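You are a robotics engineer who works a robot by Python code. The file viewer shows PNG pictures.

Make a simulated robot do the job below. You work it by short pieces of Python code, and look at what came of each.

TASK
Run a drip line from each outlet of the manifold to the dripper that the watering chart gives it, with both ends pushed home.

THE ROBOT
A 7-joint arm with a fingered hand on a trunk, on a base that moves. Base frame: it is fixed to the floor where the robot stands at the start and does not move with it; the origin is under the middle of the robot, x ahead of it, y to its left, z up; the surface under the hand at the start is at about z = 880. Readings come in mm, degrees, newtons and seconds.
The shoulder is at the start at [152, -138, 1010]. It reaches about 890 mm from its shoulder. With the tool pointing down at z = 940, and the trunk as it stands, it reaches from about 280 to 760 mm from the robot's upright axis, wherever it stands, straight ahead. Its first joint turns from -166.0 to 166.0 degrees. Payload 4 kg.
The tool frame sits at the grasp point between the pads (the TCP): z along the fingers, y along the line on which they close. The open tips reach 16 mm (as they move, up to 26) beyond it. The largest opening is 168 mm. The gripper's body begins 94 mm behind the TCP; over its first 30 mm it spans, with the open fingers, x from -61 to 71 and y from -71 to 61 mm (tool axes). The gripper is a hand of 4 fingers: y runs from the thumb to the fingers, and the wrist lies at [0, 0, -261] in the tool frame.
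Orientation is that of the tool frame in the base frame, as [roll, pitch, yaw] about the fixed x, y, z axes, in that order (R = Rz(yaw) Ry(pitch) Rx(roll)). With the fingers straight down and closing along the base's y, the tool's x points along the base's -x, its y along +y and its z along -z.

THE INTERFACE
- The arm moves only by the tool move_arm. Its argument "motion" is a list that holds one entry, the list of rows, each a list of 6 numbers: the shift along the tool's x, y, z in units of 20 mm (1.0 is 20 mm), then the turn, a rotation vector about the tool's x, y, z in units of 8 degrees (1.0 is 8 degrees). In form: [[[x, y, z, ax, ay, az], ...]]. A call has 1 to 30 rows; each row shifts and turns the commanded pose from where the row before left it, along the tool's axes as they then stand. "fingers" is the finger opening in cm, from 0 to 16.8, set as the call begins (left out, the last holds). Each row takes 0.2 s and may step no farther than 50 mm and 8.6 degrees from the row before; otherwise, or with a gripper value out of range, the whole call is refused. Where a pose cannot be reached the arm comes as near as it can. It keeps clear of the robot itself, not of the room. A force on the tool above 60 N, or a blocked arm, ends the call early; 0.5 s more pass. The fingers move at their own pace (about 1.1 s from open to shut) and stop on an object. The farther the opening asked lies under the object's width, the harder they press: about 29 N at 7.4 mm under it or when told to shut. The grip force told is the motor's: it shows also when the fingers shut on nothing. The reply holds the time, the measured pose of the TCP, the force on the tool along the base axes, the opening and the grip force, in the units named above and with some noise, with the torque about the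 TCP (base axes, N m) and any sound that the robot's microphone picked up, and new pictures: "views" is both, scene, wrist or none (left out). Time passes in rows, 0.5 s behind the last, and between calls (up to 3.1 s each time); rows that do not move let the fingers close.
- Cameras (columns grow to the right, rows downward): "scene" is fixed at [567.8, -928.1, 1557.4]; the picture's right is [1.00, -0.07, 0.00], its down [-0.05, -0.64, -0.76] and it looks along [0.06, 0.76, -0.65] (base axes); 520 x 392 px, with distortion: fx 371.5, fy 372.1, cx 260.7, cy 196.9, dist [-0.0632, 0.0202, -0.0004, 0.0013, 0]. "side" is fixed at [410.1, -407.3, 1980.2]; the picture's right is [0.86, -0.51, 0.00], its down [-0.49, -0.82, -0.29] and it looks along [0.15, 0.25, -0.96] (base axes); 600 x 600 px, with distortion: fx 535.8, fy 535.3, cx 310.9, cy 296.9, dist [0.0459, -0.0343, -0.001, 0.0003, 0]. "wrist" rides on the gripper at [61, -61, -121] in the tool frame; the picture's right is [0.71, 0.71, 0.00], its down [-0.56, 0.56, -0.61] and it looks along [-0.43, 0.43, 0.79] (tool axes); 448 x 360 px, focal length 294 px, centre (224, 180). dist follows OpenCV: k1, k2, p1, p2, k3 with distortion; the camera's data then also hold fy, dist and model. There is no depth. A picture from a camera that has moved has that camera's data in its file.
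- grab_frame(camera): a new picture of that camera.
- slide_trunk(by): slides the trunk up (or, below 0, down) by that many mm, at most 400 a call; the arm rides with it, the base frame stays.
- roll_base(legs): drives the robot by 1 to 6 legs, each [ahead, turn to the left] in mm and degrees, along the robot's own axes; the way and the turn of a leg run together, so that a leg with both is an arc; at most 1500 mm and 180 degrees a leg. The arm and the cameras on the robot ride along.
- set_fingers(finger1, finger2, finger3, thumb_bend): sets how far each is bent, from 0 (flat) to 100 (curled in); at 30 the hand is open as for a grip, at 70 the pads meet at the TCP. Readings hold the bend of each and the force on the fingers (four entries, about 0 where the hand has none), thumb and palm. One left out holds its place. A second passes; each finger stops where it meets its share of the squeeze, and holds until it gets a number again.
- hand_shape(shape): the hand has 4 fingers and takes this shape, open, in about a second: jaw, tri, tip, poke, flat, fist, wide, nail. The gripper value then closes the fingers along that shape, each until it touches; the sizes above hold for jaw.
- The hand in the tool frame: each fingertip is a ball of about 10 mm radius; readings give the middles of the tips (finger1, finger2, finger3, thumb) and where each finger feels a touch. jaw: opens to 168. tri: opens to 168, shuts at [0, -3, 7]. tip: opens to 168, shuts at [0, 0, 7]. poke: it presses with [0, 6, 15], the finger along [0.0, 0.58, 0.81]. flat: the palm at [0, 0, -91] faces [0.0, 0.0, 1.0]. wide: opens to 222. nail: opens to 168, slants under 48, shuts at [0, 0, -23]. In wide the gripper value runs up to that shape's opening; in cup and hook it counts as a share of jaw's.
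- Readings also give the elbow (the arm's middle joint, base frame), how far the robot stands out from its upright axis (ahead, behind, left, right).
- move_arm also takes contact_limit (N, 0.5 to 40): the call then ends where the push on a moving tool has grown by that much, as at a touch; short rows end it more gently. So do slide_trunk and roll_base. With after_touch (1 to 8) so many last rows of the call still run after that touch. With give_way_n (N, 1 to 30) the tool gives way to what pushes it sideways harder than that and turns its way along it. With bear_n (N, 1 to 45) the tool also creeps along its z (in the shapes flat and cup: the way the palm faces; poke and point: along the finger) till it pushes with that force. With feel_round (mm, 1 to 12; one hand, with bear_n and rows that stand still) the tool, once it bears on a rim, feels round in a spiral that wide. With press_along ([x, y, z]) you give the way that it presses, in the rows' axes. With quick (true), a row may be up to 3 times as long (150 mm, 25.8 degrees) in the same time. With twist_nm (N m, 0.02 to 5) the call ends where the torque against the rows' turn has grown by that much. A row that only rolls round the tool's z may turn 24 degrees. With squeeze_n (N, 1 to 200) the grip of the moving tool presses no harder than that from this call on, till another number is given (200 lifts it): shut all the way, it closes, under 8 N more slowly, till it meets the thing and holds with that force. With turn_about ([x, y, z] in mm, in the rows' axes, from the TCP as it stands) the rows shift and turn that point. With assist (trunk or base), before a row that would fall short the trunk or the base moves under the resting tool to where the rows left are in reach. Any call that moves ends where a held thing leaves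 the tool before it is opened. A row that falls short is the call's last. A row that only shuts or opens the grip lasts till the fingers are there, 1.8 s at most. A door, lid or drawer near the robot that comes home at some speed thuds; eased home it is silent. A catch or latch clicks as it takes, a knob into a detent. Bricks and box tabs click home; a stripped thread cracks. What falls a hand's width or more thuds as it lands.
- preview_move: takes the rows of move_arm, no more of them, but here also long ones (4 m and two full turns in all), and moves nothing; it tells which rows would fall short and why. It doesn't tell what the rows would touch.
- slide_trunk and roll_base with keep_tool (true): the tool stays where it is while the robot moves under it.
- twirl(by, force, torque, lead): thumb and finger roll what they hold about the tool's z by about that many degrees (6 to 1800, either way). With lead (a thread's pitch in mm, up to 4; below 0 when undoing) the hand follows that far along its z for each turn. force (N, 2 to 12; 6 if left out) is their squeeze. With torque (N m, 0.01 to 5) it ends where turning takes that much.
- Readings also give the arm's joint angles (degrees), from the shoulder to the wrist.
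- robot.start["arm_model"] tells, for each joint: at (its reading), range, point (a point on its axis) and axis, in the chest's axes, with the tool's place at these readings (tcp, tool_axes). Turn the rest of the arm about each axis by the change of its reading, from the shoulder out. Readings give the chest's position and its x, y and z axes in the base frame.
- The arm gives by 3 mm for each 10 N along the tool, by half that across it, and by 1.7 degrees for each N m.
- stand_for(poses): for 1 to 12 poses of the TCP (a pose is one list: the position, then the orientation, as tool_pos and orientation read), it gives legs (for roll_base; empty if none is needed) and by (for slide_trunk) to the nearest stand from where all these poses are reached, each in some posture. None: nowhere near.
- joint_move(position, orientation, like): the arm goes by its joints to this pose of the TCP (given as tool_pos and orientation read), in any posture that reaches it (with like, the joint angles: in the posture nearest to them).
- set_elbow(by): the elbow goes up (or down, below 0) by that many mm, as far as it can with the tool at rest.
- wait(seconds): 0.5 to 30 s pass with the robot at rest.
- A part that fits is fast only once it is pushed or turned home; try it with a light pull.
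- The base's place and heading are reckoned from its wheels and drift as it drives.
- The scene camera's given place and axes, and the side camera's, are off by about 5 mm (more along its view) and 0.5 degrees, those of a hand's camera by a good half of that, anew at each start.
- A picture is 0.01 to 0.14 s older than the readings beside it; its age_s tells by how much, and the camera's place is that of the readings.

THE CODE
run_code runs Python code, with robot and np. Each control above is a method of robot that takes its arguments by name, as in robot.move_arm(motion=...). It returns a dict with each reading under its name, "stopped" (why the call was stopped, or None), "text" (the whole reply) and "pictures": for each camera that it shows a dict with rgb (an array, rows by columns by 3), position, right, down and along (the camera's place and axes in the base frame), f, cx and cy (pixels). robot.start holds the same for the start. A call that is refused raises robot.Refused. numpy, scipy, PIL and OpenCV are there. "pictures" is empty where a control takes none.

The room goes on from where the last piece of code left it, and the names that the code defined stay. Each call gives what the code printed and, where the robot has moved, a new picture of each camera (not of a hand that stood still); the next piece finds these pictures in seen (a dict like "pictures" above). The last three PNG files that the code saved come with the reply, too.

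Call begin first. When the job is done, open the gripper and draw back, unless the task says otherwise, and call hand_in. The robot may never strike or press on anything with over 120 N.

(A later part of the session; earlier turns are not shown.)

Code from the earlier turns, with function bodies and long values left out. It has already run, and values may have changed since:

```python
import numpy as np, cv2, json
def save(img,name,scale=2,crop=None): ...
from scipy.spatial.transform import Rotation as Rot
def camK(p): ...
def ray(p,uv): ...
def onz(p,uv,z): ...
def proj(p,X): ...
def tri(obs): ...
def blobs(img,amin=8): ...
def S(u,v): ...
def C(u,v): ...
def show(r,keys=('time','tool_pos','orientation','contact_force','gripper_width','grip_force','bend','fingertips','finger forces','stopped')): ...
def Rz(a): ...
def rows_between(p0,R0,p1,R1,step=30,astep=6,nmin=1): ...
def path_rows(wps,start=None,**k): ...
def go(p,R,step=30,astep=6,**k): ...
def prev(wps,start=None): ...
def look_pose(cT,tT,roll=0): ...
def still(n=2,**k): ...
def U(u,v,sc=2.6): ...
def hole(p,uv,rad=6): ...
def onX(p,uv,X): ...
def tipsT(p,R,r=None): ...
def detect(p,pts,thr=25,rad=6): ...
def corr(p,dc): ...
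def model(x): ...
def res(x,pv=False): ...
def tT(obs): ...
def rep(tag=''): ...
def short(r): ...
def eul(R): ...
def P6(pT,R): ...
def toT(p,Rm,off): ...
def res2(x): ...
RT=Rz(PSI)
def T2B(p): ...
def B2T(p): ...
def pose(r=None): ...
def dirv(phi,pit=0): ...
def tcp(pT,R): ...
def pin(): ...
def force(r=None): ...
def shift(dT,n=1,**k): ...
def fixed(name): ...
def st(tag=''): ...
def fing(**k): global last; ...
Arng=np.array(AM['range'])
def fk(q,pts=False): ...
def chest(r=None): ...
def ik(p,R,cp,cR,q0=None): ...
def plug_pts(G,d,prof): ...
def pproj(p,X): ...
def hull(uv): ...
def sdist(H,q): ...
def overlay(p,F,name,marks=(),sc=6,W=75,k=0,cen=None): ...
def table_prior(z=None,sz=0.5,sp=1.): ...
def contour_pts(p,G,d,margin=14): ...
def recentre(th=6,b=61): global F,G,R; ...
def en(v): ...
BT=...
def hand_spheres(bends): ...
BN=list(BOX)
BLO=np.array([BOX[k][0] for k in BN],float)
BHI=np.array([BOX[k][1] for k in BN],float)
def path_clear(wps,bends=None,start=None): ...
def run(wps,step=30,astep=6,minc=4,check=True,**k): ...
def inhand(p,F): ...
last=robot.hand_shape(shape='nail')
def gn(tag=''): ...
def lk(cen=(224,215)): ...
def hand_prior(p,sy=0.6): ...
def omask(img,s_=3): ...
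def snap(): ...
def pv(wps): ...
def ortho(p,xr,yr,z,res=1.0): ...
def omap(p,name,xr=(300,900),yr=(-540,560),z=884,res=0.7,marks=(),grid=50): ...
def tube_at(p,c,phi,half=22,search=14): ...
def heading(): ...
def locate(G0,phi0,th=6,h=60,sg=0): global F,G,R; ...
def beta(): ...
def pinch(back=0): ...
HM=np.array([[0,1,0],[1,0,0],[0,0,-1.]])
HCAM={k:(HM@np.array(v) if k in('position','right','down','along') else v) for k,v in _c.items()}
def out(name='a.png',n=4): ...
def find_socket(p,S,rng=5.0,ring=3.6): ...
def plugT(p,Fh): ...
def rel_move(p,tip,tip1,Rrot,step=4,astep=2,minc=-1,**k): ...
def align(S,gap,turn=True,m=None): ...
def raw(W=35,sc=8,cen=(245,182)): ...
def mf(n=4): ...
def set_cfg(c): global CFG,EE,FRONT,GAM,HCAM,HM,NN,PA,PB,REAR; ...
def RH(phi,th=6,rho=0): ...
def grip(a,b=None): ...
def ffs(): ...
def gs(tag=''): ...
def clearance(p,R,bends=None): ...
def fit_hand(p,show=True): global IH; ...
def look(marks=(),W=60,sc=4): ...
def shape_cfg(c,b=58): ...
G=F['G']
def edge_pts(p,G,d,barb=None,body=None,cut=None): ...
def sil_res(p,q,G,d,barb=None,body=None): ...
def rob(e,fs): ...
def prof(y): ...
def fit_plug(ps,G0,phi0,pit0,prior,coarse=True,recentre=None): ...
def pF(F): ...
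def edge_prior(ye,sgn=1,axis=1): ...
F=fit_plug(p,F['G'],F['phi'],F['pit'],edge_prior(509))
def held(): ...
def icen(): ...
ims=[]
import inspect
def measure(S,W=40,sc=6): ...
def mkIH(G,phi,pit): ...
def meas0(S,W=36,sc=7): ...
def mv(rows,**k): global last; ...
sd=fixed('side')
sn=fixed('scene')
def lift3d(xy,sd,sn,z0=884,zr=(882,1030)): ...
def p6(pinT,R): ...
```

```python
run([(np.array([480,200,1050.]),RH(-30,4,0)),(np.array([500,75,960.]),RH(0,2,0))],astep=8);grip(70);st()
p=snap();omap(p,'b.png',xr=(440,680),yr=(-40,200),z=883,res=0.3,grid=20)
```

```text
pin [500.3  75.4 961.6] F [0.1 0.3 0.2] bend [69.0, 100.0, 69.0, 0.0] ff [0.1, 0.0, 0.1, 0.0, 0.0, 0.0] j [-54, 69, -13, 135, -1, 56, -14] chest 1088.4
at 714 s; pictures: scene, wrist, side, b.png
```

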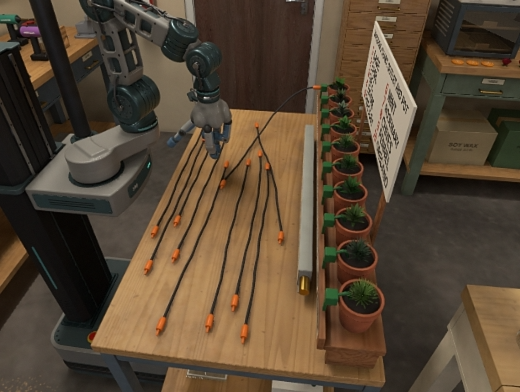

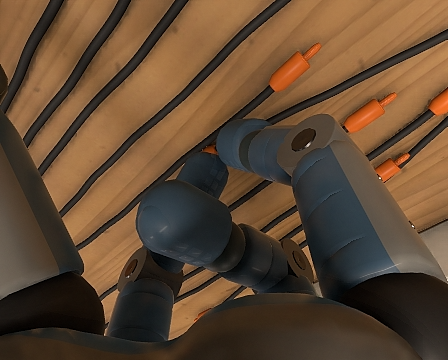

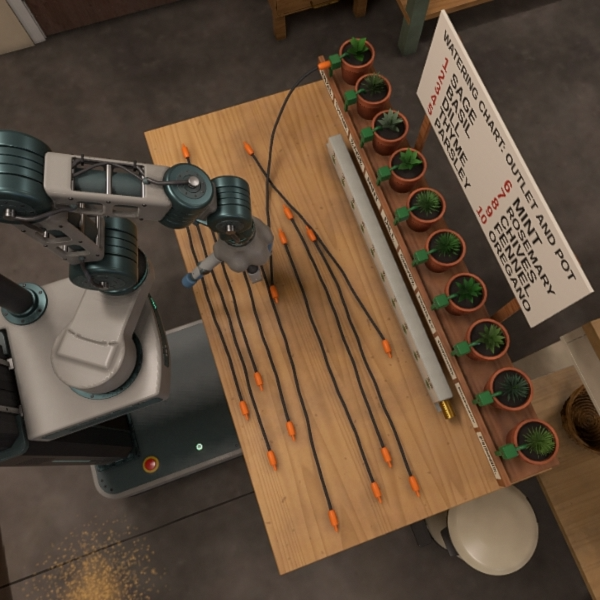

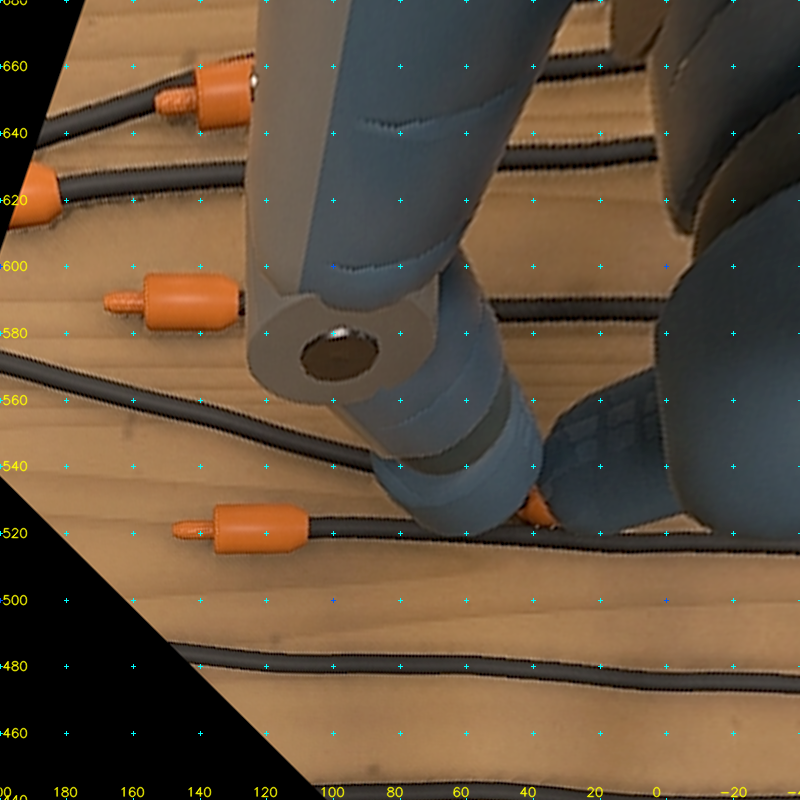

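```python
ims.clear();grip(67)
R=RH(-100,0)
run([(np.array([545,90,950.]),RH(-50,0)),(np.array([545,86,925.]),R)],astep=8);st()
p=snap();omap(p,'b.png',xr=(470,620),yr=(-10,170),z=883,res=0.25,grid=20)
print(tube_at(p,[545,110],-105,half=16,search=8),tube_at(p,[520,80],-90,half=16,search=6))
```

```text
pin [547.2  84.9 923.6] F [-0.5  0.5 -0.8] bend [67.0, 100.0, 67.0, 0.0] ff [0.1, 0.0, 0.0, 0.0, 0.0, 0.1] j [-61, 72, 6, 123, 0, 51, 89] chest 1088.2  
(array([547.9, 109.2, 882.5]), np.float64(-110.34810965192251), 0.19475708668216776, 17) (array([518.3,  80. , 882.5]), np.float64(-91.95129042859081), 0.7628537178802123, 17)
at 718 s; pictures: scene, wrist, side, b.png
```

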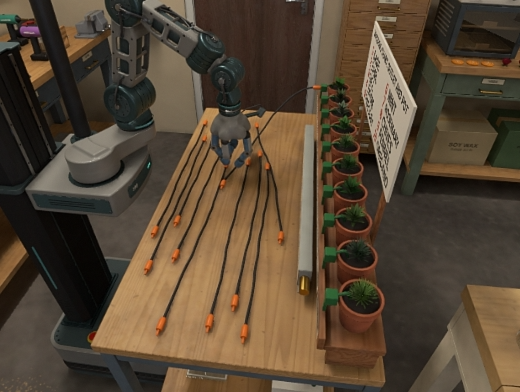

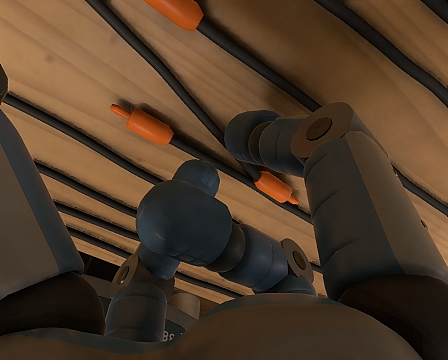

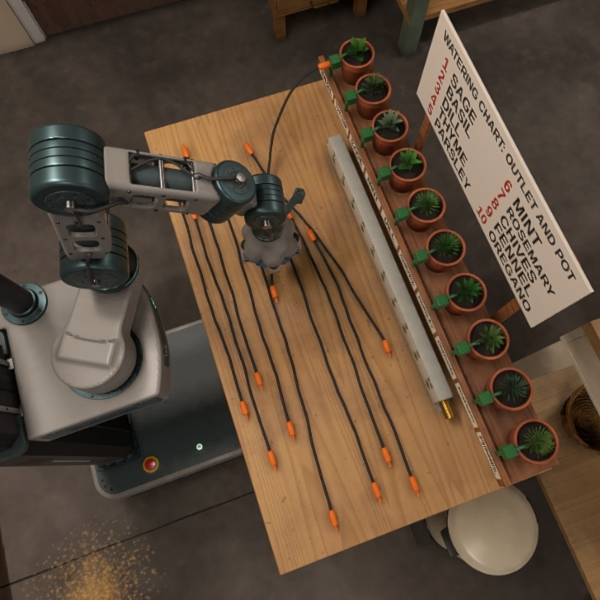

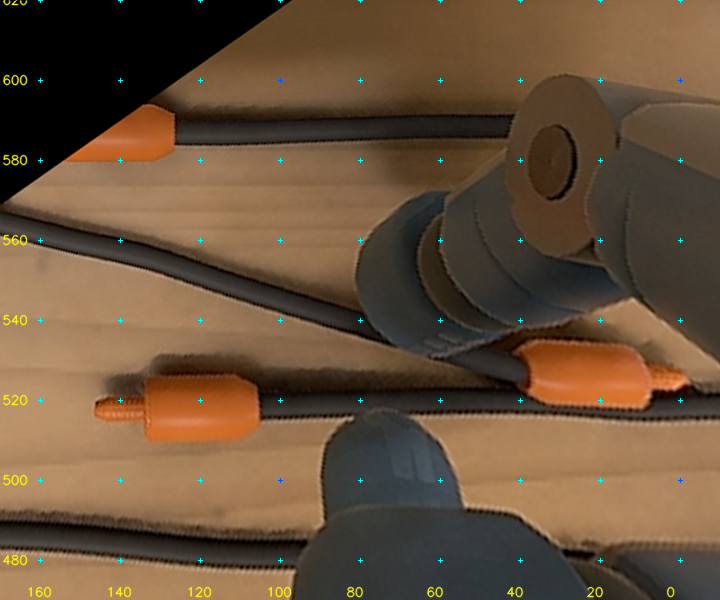

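```python
run([(np.array([546,85,898.]),R)],step=8,check=False);shift([0,0,-10],n=10,contact_limit=1.5);gs('down')
shift([0,0,0.8]);shift([16,-6,0],n=6,contact_limit=3);shift([8,-16,0],n=6,contact_limit=3);gs('pushed')
shift([-3,0,0]);shift([0,0,30],n=3);grip(62)
p=snap();omap(p,'b.png',xr=(470,620),yr=(-30,150),z=883,res=0.25,grid=20)
```

```text
down pin [546.1  85.6 891.2] F [0.3 0.9 0.2] b [67.0, 67.0] ff [0.1, 0.0] tips [14.5 -6.9] [-15.6  -7.3] gap 30.1 touch None 
pushed pin [570.1  63.2 892.7] F [ 0.1 -0.2 -0.1] b [67.0, 67.0] ff [0.2, 0.0] tips [14.5 -6.9] [-15.6  -7.3] gap 30.1 touch None
at 729 s; pictures: scene, wrist, side, b.png
```

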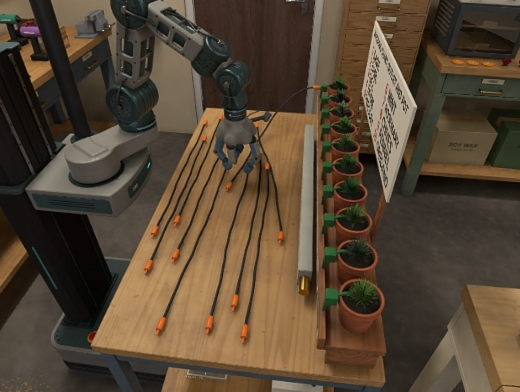

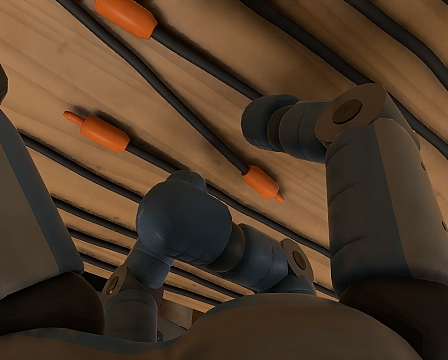

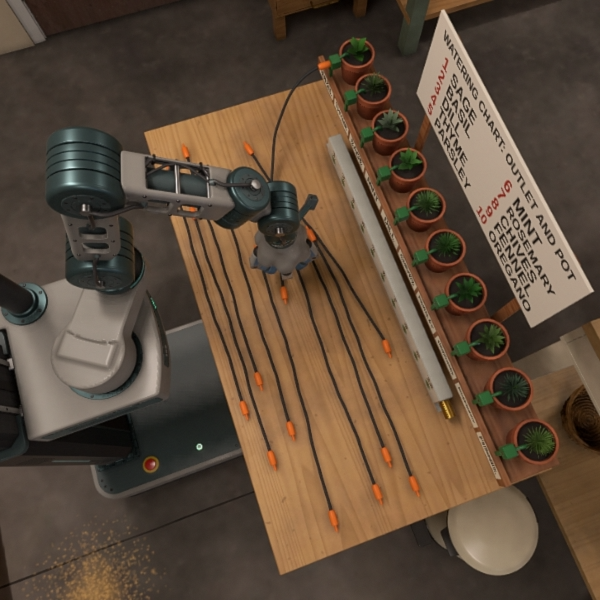

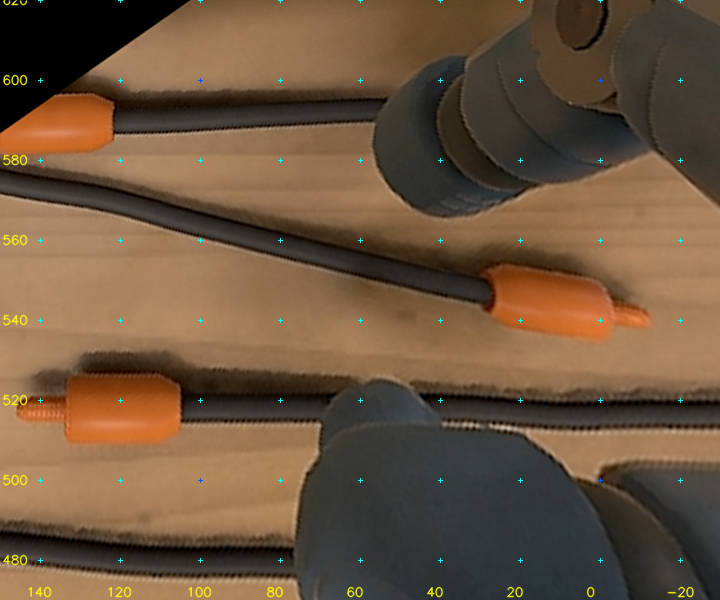

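```python
ims.clear()
locate((545,14),-100,th=2,h=45);grip(66)
def bodypinch(back=0):
    g=G-dirv(F['phi'])*back
    run([(np.r_[g[:2],897],R)],step=8,check=False);shift([0,0,-9],n=9,contact_limit=1.5);gs('down')
    if pin()[2]>893.8: raise RuntimeError('landed high')
    shift([0,0,0.3],squeeze_n=16)
    grip(67);grip(69);still(2,bear_n=2);gs('held')
bodypinch();raw(50,4,(235,175));out(n=2)
```

```text
G [546.4  18.7 884.9] phi -99.5 pit 0.1 rms 0.19 n 131
G [547.9  19.8 886.2] phi -100.2 pit -1.1 rms 0.24 n 123
down pin [547.2  20.6 890.2] F [-0.3  0.1  0.8] b [66.0, 66.0] ff [0.2, 0.6] tips [19.3 -7. ] [-16.2  -6.8] gap 35.5 touch [[-5.9, -17.6, -17.9]] 
held pin [547.2  20.3 893.3] F [0.3 0.1 2.9] b [68.0, 68.0] ff [3.4, 3.8] tips [12.7 -7.8] [-13.6  -8.1] gap 26.3 touch [[0.4, 6.8, -12.1], [-0.1, -5.9, -12.4]]
at 740 s; pictures: scene, wrist, side, a.png
```

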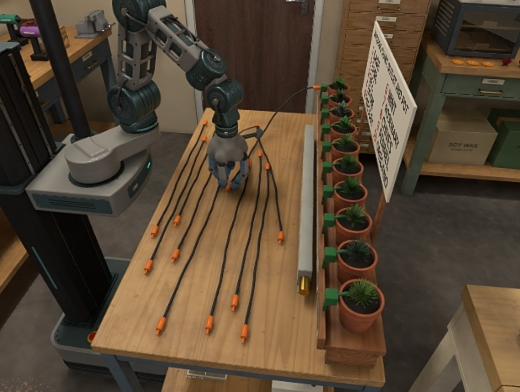

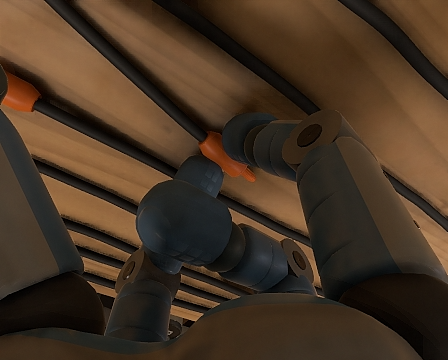

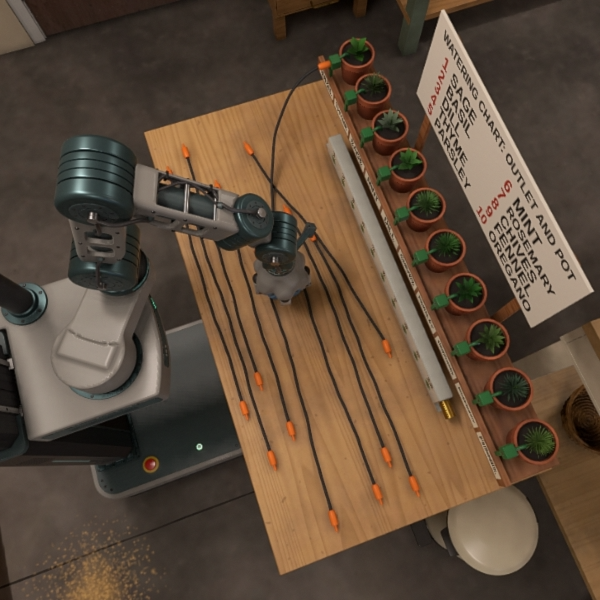

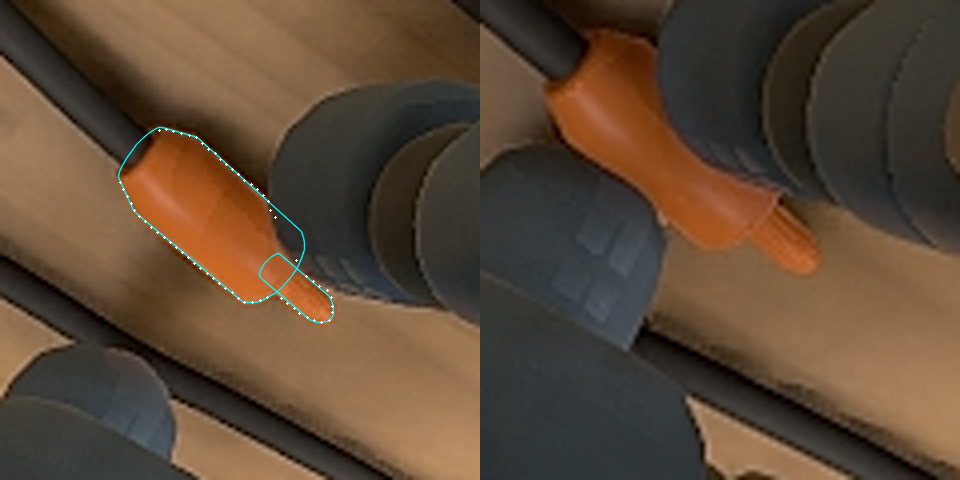

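```python
ims.clear();z=pin()[2]-0.6
run([(np.array([549,45,z]),RH(-75,2)),(np.array([550,70,z]),RH(-45,2)),(np.array([553,82,z]),RH(-12,2))],step=6,astep=4,check=False);gs('slid');raw(60,4,(235,175))
grip(65);raw(60,4,(235,175));shift([0,0,25],n=3);raw(60,4,(235,175));out(n=3)
p=snap();omap(p,'b.png',xr=(470,650),yr=(0,200),z=883,res=0.3,grid=20)
```

```text
slid pin [554.7  81.8 892.8] F [-0.9 -2.6  5.5] b [67.0, 68.0] ff [2.8, 6.4] tips [13.9 -7.4] [-13.6  -8.1] gap 27.5 touch [[-0.9, 7.8, -11.5], [0.2, -7.7, -12.8]]
at 750 s; pictures: scene, wrist, side, a.png, b.png
```

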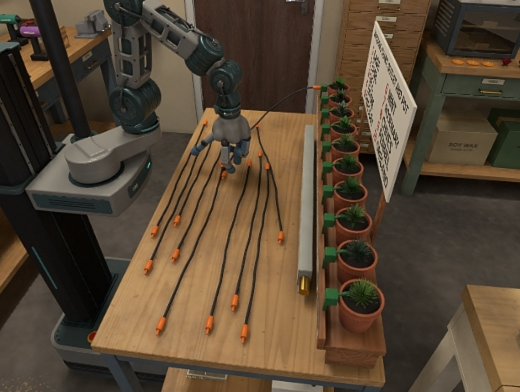

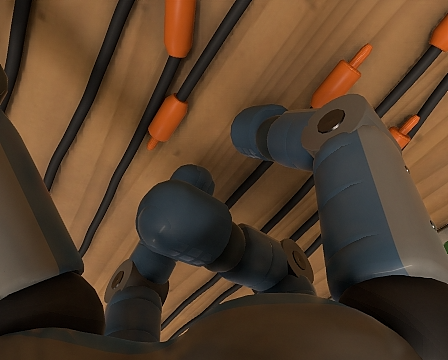

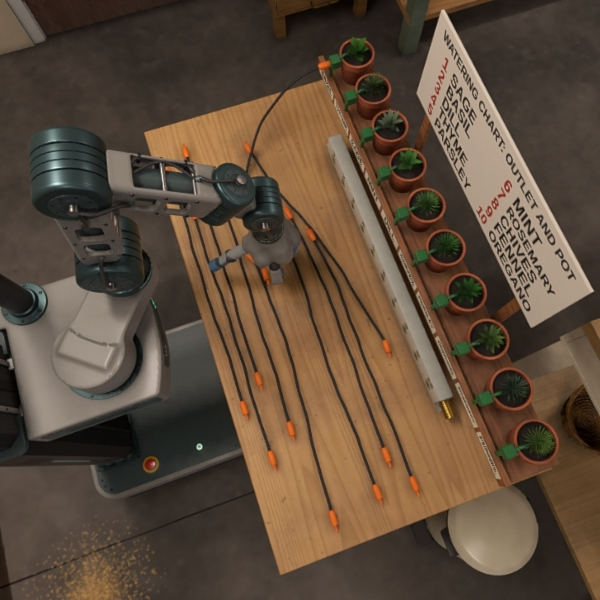

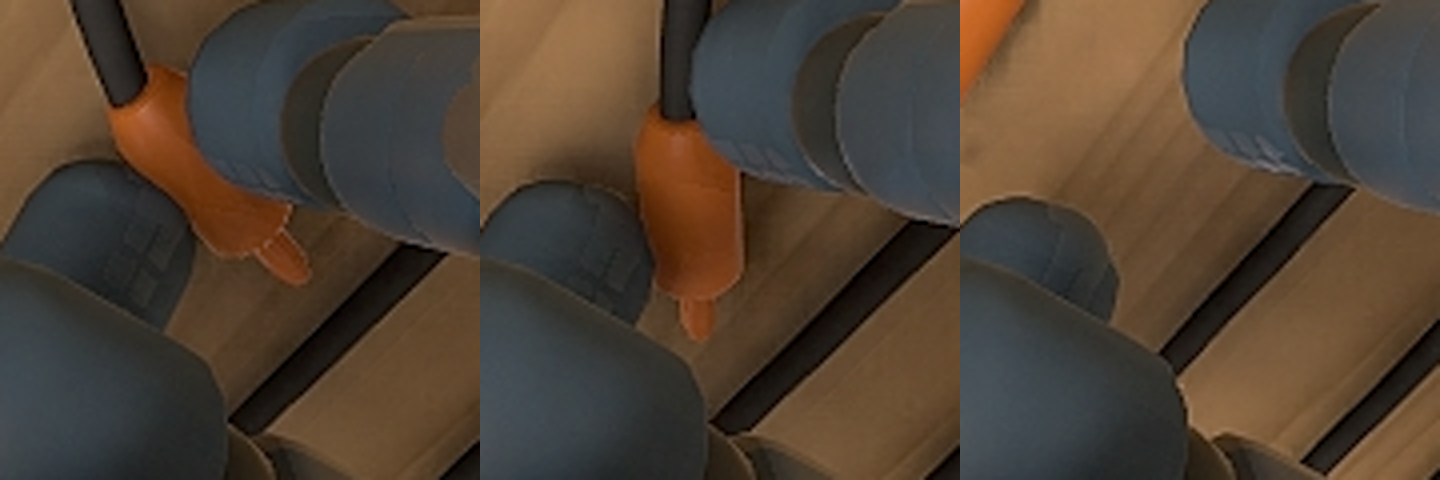

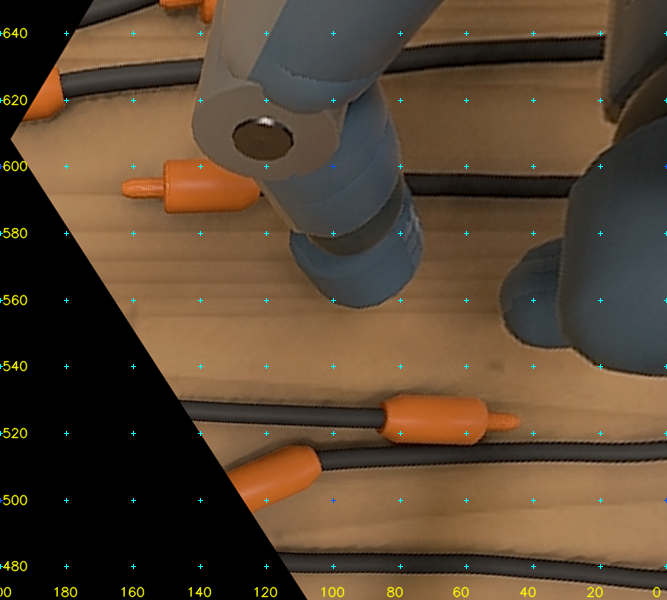

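```python
run([(np.array([520,70,1000.]),RH(-30,2)),(np.array([480,-100,1060.]),RH(-60,2))],astep=8);st()
sd=fixed('side');sn=fixed('scene');omap(sd,'b.png',xr=(300,850),yr=(-100,560),res=0.6)
print(BT)
for ph in (-125,-135,-145,-155):
    print(ph,pv([(np.array([560,250,1000.]),RH(-115,0)),(np.array([590,340,910.]),RH(-118,-15)),(np.array([520,150,930.]),RH(-110,0)),(np.array([338,240,930.]),RH(ph,2)),(np.array([338,240,880.]),RH(ph,2))]))
print([ (j['range']) for j in robot.start['arm_model']['joints']] if 'joints' in robot.start['arm_model'] else Arng)
```

```text
pin [ 482.4 -100.5 1058.2] F [ 0.2 -0.6  0. ] bend [65.0, 100.0, 65.0, 0.0] ff [0.0, 0.1, 0.0, 0.0, 0.0, 0.0] j [-31, 77, -16, 118, 1, 77, 13] chest 1088.2  
[[  0. 128. -17.]
 [  9. 120.  -9.]
 [ 19. 108.  -1.]
 [ 30.  93.   7.]
 [ 40.  73.   8.]
 [ 50.  52.   8.]
 [ 60.  31.   7.]
 [ 70.  10.   7.]
 [ 79.  -7.  -8.]
 [ 89. -20. -29.]
 [100. -24. -53.]]
-125 ("would fall short: row 13 (row 13: the arm would meet the robot's body; short by 15.0 mm and 1.0 degrees; another posture of the arm reaches the last pose; with assist the robot looks for a place from ", (9.0, 'th', 'table'))
-135 ("would fall short: row 13 (row 13: the arm would meet the robot's body; short by 14.0 mm and 2.0 degrees; another posture of the arm reaches the last pose; with assist the robot looks for a place from ", (9.0, 'th', 'table'))
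-145 ("would fall short: row 13 (row 13: the arm would meet the robot's body; short by 12.0 mm and 2.0 degrees; another posture of the arm reaches the last pose; with assist the robot looks for a place from ", (9.0, 'th', 'table'))
-155 ("would fall short: row 14, 15 (row 14: the arm would meet the robot's body; short by 12.0 mm and 3.0 degrees; another posture of the arm reaches the last pose; with assist the robot looks for a place f", (9.0, 'th', 'table'))
[[-164.  164.]
 [-135.  135.]
 [ -84.  118.]
 [   2.  147.]
 [ -84.   84.]
 [-115.  115.]
 [-172.  172.]]
at 753 s; pictures: scene, wrist, side, b.png
```

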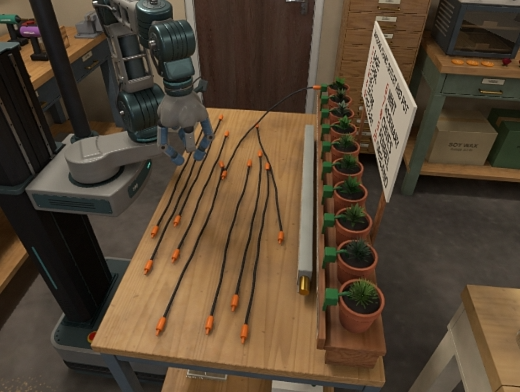

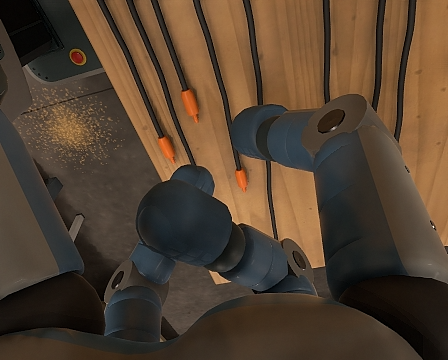

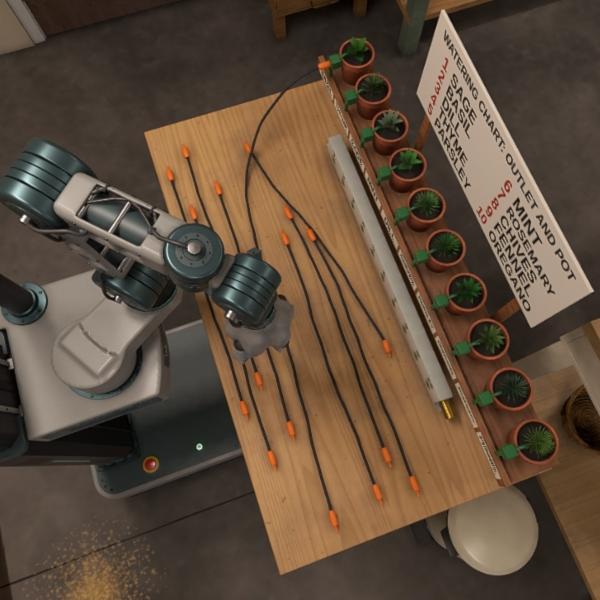

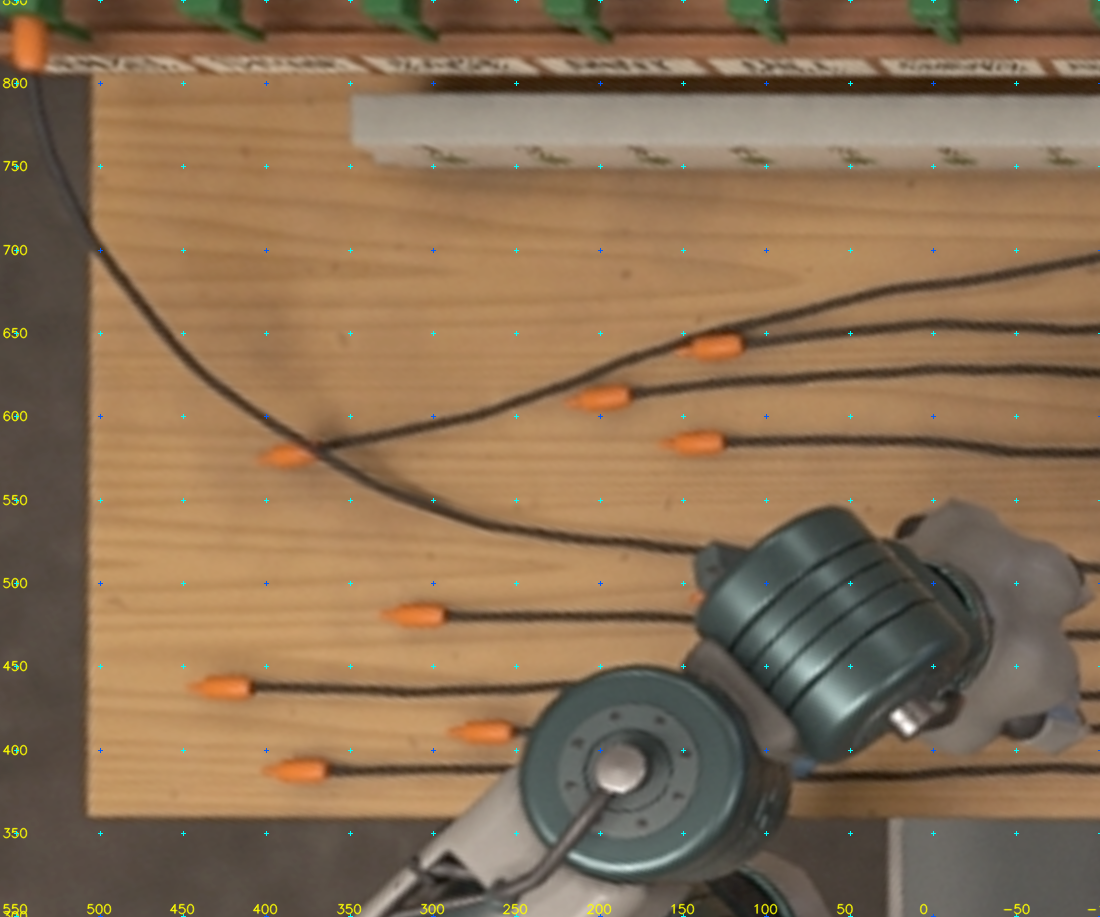

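```python
def gap():
    t=np.array(last['fingertips'])@HM.T;return round(float(np.linalg.norm(t[PA]-t[PB])),1),t[PA][1:].round(1).tolist(),t[PB][1:].round(1).tolist()
still(1,squeeze_n=200)
for b in (70,69.5,69.2,69,68.8,68.6,68.4,68.2,68,68.4,68.8,69.2,70,69,70,68.6):
    grip(b);g1=gap();still(3);print(b,g1,gap())
```

```text
70 (20.0, [9.9, -6.5], [-10.1, -6.6]) (20.0, [9.9, -6.5], [-10.1, -6.6])
69.5 (22.1, [10.7, -7.0], [-11.4, -7.1]) (22.1, [10.7, -7.0], [-11.4, -7.1])
69.2 (22.1, [10.7, -7.0], [-11.4, -7.1]) (22.1, [10.7, -7.0], [-11.4, -7.1])
69 (22.1, [10.7, -7.0], [-11.4, -7.1]) (22.1, [10.7, -7.0], [-11.4, -7.1])
68.8 (26.8, [13.4, -6.8], [-13.4, -7.2]) (26.8, [13.4, -6.8], [-13.4, -7.2])
68.6 (26.8, [13.4, -6.8], [-13.4, -7.2]) (26.8, [13.4, -6.8], [-13.4, -7.2])
68.4 (26.8, [13.4, -6.8], [-13.4, -7.2]) (26.8, [13.4, -6.8], [-13.4, -7.2])
68.2 (26.8, [13.4, -6.8], [-13.4, -7.2]) (26.8, [13.4, -6.8], [-13.4, -7.2])
68 (26.8, [13.4, -6.8], [-13.4, -7.2]) (26.8, [13.4, -6.8], [-13.4, -7.2])
68.4 (26.8, [13.4, -6.8], [-13.4, -7.2]) (26.8, [13.4, -6.8], [-13.4, -7.2])
68.8 (26.8, [13.4, -6.8], [-13.4, -7.2]) (26.8, [13.4, -6.8], [-13.4, -7.2])
69.2 (22.5, [10.8, -6.4], [-11.7, -7.0]) (22.5, [10.8, -6.4], [-11.7, -7.0])
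70 (19.2, [9.6, -7.6], [-9.6, -7.4]) (19.2, [9.6, -7.6], [-9.6, -7.4])
69 (23.1, [11.3, -7.5], [-11.8, -7.4]) (23.1, [11.3, -7.5], [-11.8, -7.4])
70 (20.3, [9.7, -6.6], [-10.6, -6.6]) (20.3, [9.7, -6.6], [-10.6, -6.6])
68.6 (28.4, [13.4, -6.9], [-15.0, -6.8]) (28.4, [13.4, -6.9], [-15.0, -6.8])
at 779 s; pictures: scene, wrist, side
```

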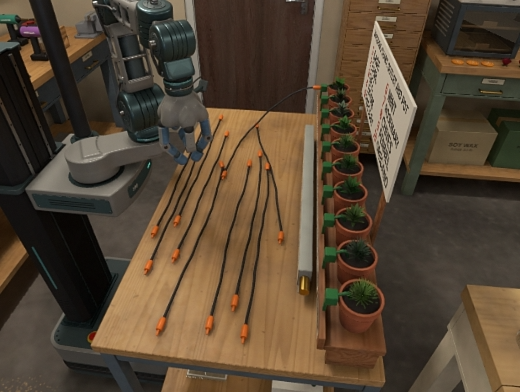

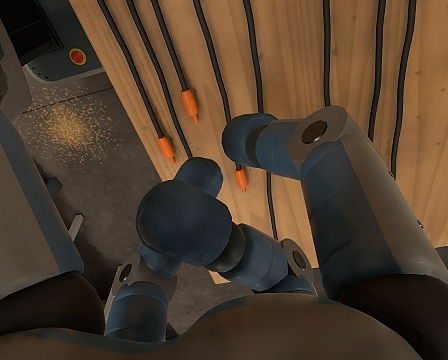

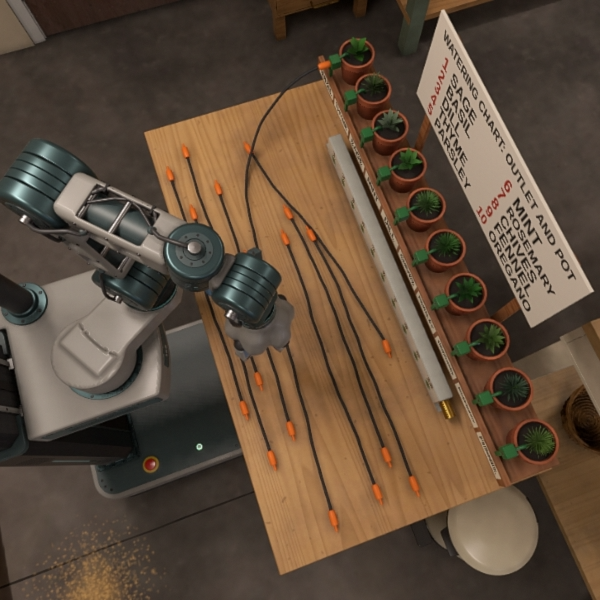

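```python
for xy in [(700,500),(650,460),(620,428),(600,403),(570,357),(548,298),(533,250)]: print(xy,lift3d(xy,sd,sn,zr=(882,1015)))
```

```text
(700, 500) []
(650, 460) [([640.0, 415.0, 947.0], 37)]
(620, 428) [([614.0, 394.0, 934.0], 77)]
(600, 403) [([596.0, 382.0, 916.0], 72)]
(570, 357) [([569.0, 350.0, 896.0], 65)]
(548, 298) [([548.0, 294.0, 891.0], 58)]
(533, 250) []
at 779 s; pictures: none, as the robot has not moved
```

```python
ims.clear();grip(61)
R=RH(-120,0)
run([(np.array([540,150,1040.]),RH(-95,0)),(np.array([618,397,1000.]),R),(np.array([618,397,960.]),R)],astep=8);st();p1=raw(120,2,(230,170))
run([(np.array([618,397,912.]),R)],step=12,contact_limit=3);st();p2=raw(120,2,(230,170));out(n=2)
```

```text
pin [618.3 395.6 958.5] F [ 1.1 -0.2  0.5] bend [61.0, 100.0, 61.0, 0.0] ff [0.0, 0.0, 0.0, 0.0, 0.1, 0.0] j [-69, 37, 36, 72, 0, 73, 152] chest 1088.9  
 pin [619.3 396.2 911. ] F [ 0.3 -0.4  0.1] bend [61.0, 100.0, 61.0, 0.0] ff [0.0, 0.0, 0.0, 0.1, 0.1, 0.0] j [-70, 39, 39, 77, 0, 64, 152] chest 1088.9
at 787 s; pictures: scene, wrist, side, a.png
```

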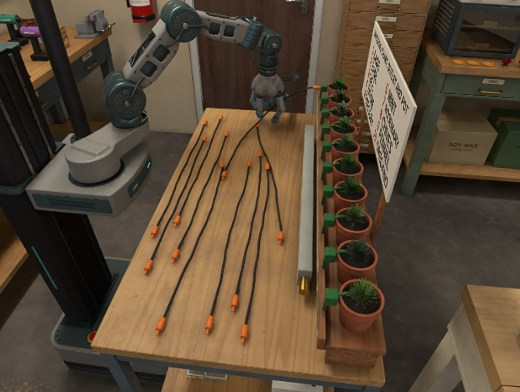

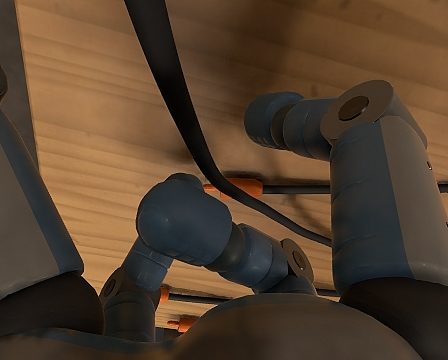

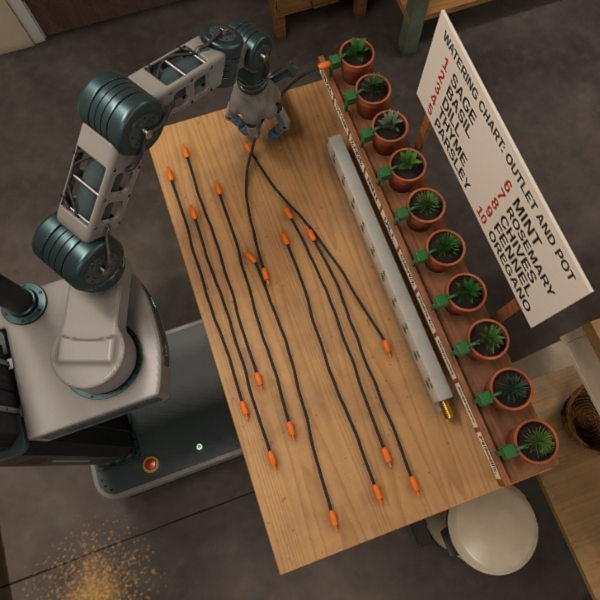

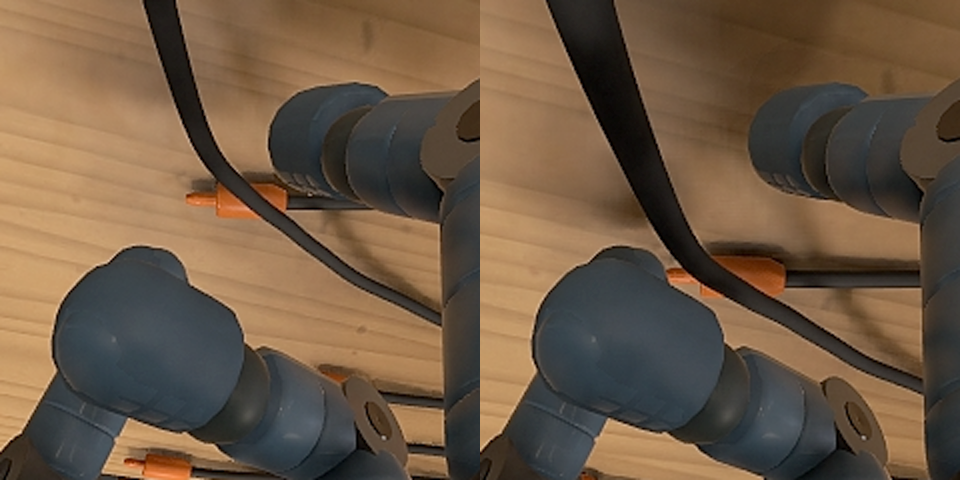

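```python
ims.clear();grip(70);print(gap())
run([(np.array([612,390,945.]),R),(np.array([580,320,935.]),RH(-112,0)),(np.array([556,220,928.]),RH(-103,0)),(np.array([550,160,925.]),RH(-100,0))],step=12,contact_limit=4);st();print(gap())
p2=raw(120,3,(250,190));out(n=1)
```

```text
(23.6, [11.9, -8.0], [-11.7, -7.9])
 pin [548.4 162.2 925.3] F [-0.1 -0.1 -0.2] bend [70.0, 100.0, 70.0, 0.0] ff [0.0, 0.1, 0.1, 0.0, 0.0, 0.1] j [-68, 66, 9, 119, 0, 52, 102] chest 1088.4  
(20.0, [9.4, -6.6], [-10.6, -7.4])
at 800 s; pictures: scene, wrist, side, a.png
```

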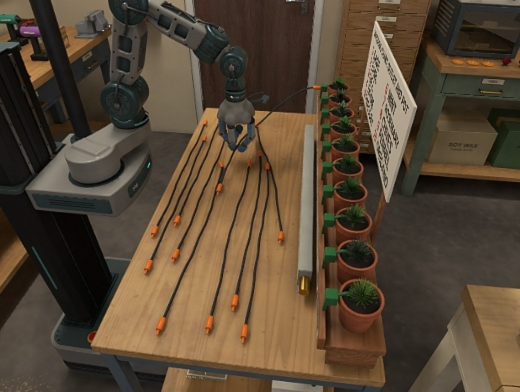

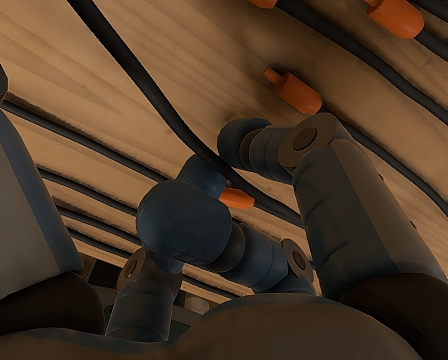

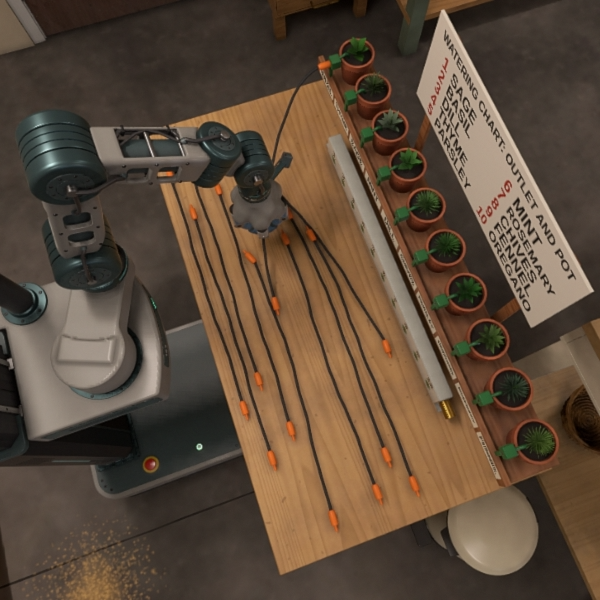

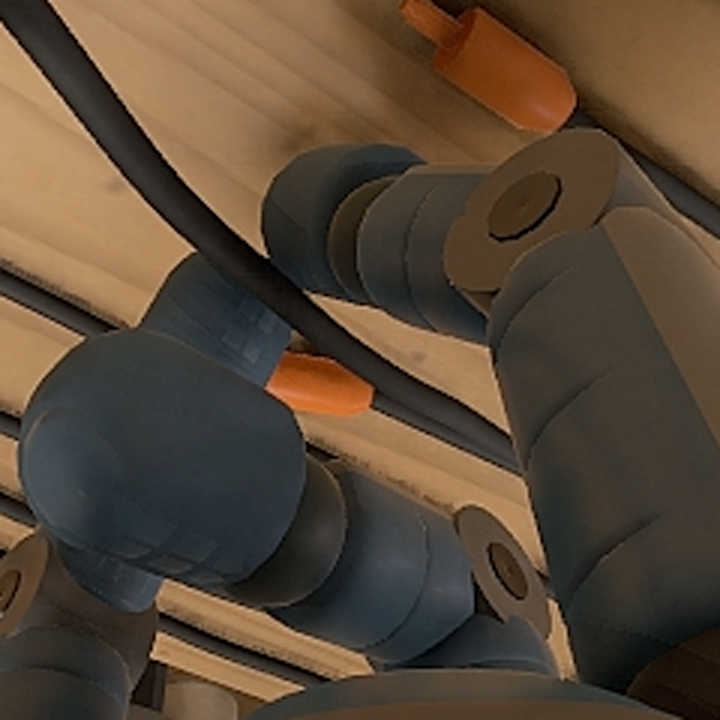

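```python
ims.clear()
run([(np.array([552,100,922.]),RH(-106,0)),(np.array([556,60,920.]),RH(-110,0))],step=10,contact_limit=3);st();print(gap())
p2=raw(120,3,(250,190));out(n=1)
```

```text
pin [555.8  58.5 919.9] F [-0.2  0.3 -0.4] bend [70.0, 100.0, 70.0, 0.0] ff [0.1, 0.0, 0.0, 0.0, 0.0, 0.0] j [-58, 73, 8, 121, 0, 51, 95] chest 1088.4  
(20.0, [9.4, -6.6], [-10.6, -7.4])
at 805 s; pictures: scene, wrist, side, a.png
```

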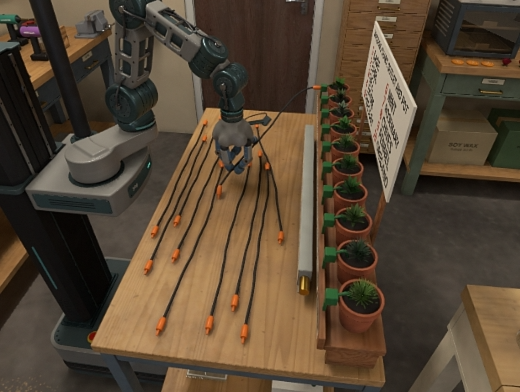

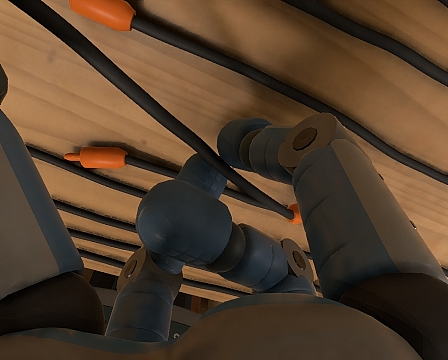

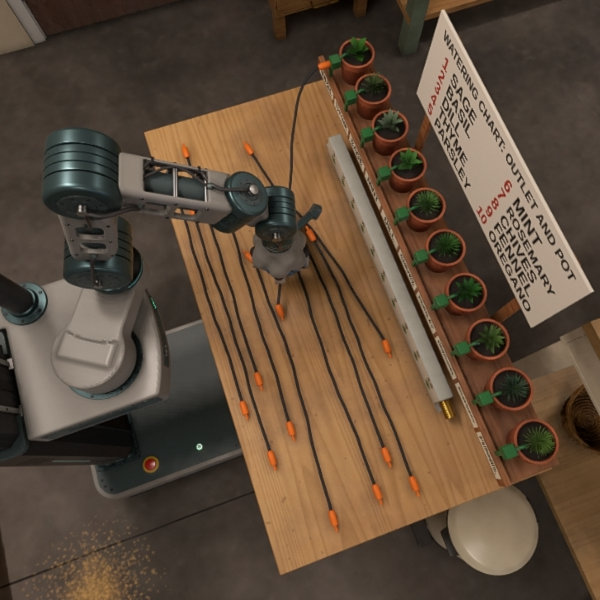

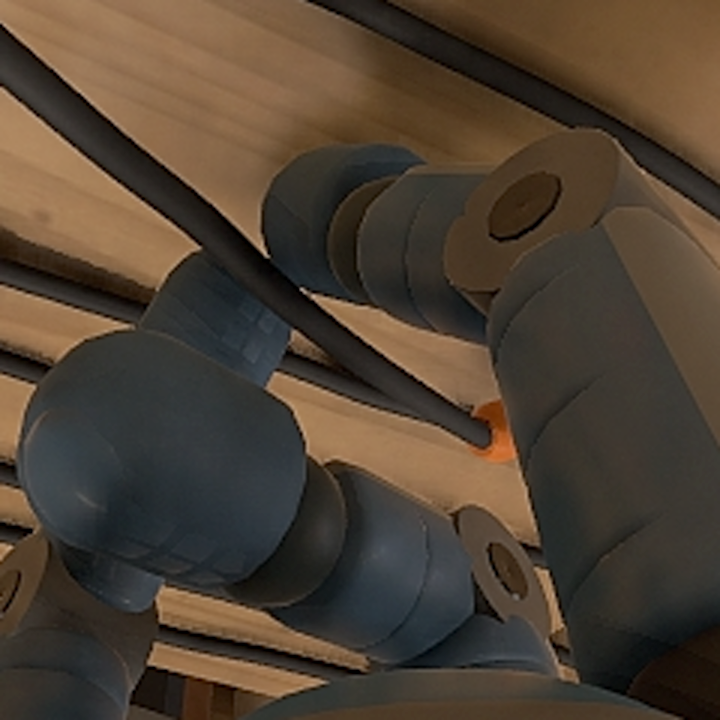

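```python
ims.clear()
run([(np.array([545,17,920.]),RH(-112,0))],step=8,contact_limit=3);st();print(gap())
p2=raw(80,5,(250,190));out(n=1)
def handpt(uv,y=0):
    c,v=ray(HCAM,np.array(uv,float));return c+v*(y-c[1])/v[1]
for s in (0,10,20,30,40,50,60): print(s,pproj(HCAM,np.array([s,0,1.3])))
```

```text
pin [545.9  16.1 918.9] F [0.6 0.4 0.3] bend [70.0, 100.0, 70.0, 0.0] ff [0.1, 0.0, 0.0, 0.0, 0.1, 0.0] j [-54, 77, 6, 124, -1, 50, 90] chest 1088.4  
(20.0, [9.4, -6.6], [-10.6, -7.4])
0 [220.5 167. ]
10 [234.4 178.3]
20 [247.5 189. ]
30 [259.9 199.1]
40 [271.7 208.7]
50 [282.8 217.8]
60 [293.4 226.4]
at 808 s; pictures: scene, wrist, side, a.png
```

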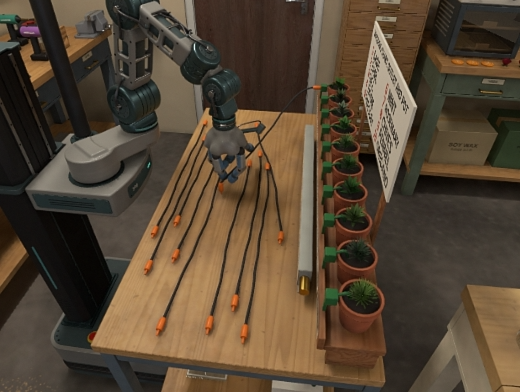

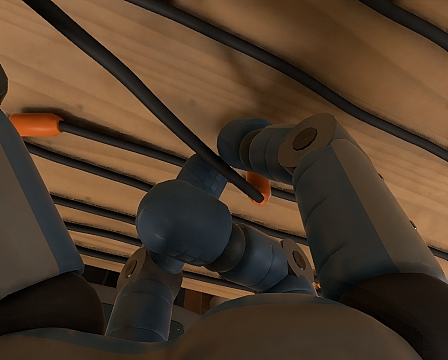

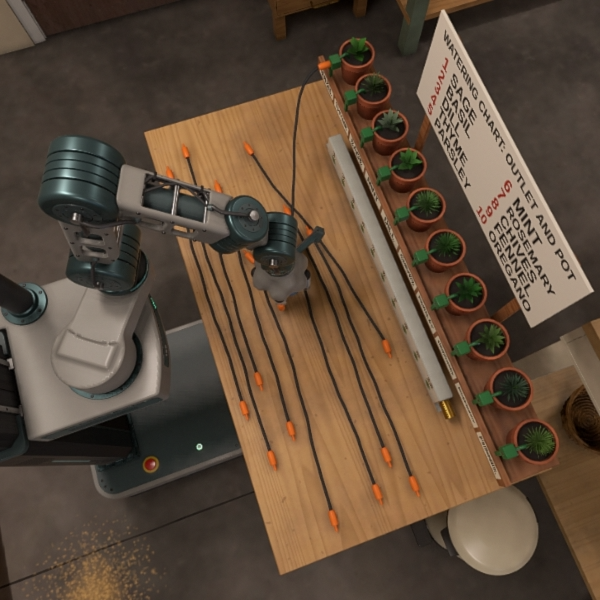

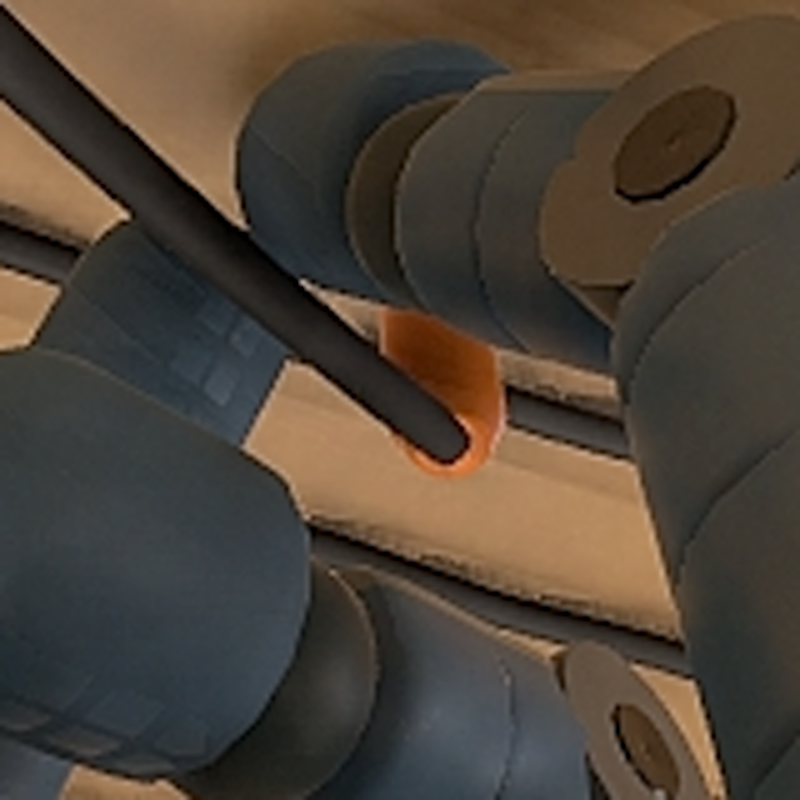

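```python
ims.clear()
shift([2,4,25],n=5);st();raw(70,4,(250,190));still(5);raw(70,4,(250,190));out(n=2)
```

```text
pin [547.2  21.2 944.2] F [ 0.7  0.1 -0.1] bend [70.0, 100.0, 70.0, 0.0] ff [0.1, 0.0, 0.0, 0.0, 0.1, 0.0] j [-54, 76, 4, 121, 0, 55, 91] chest 1088.4
at 811 s; pictures: scene, wrist, side, a.png
```

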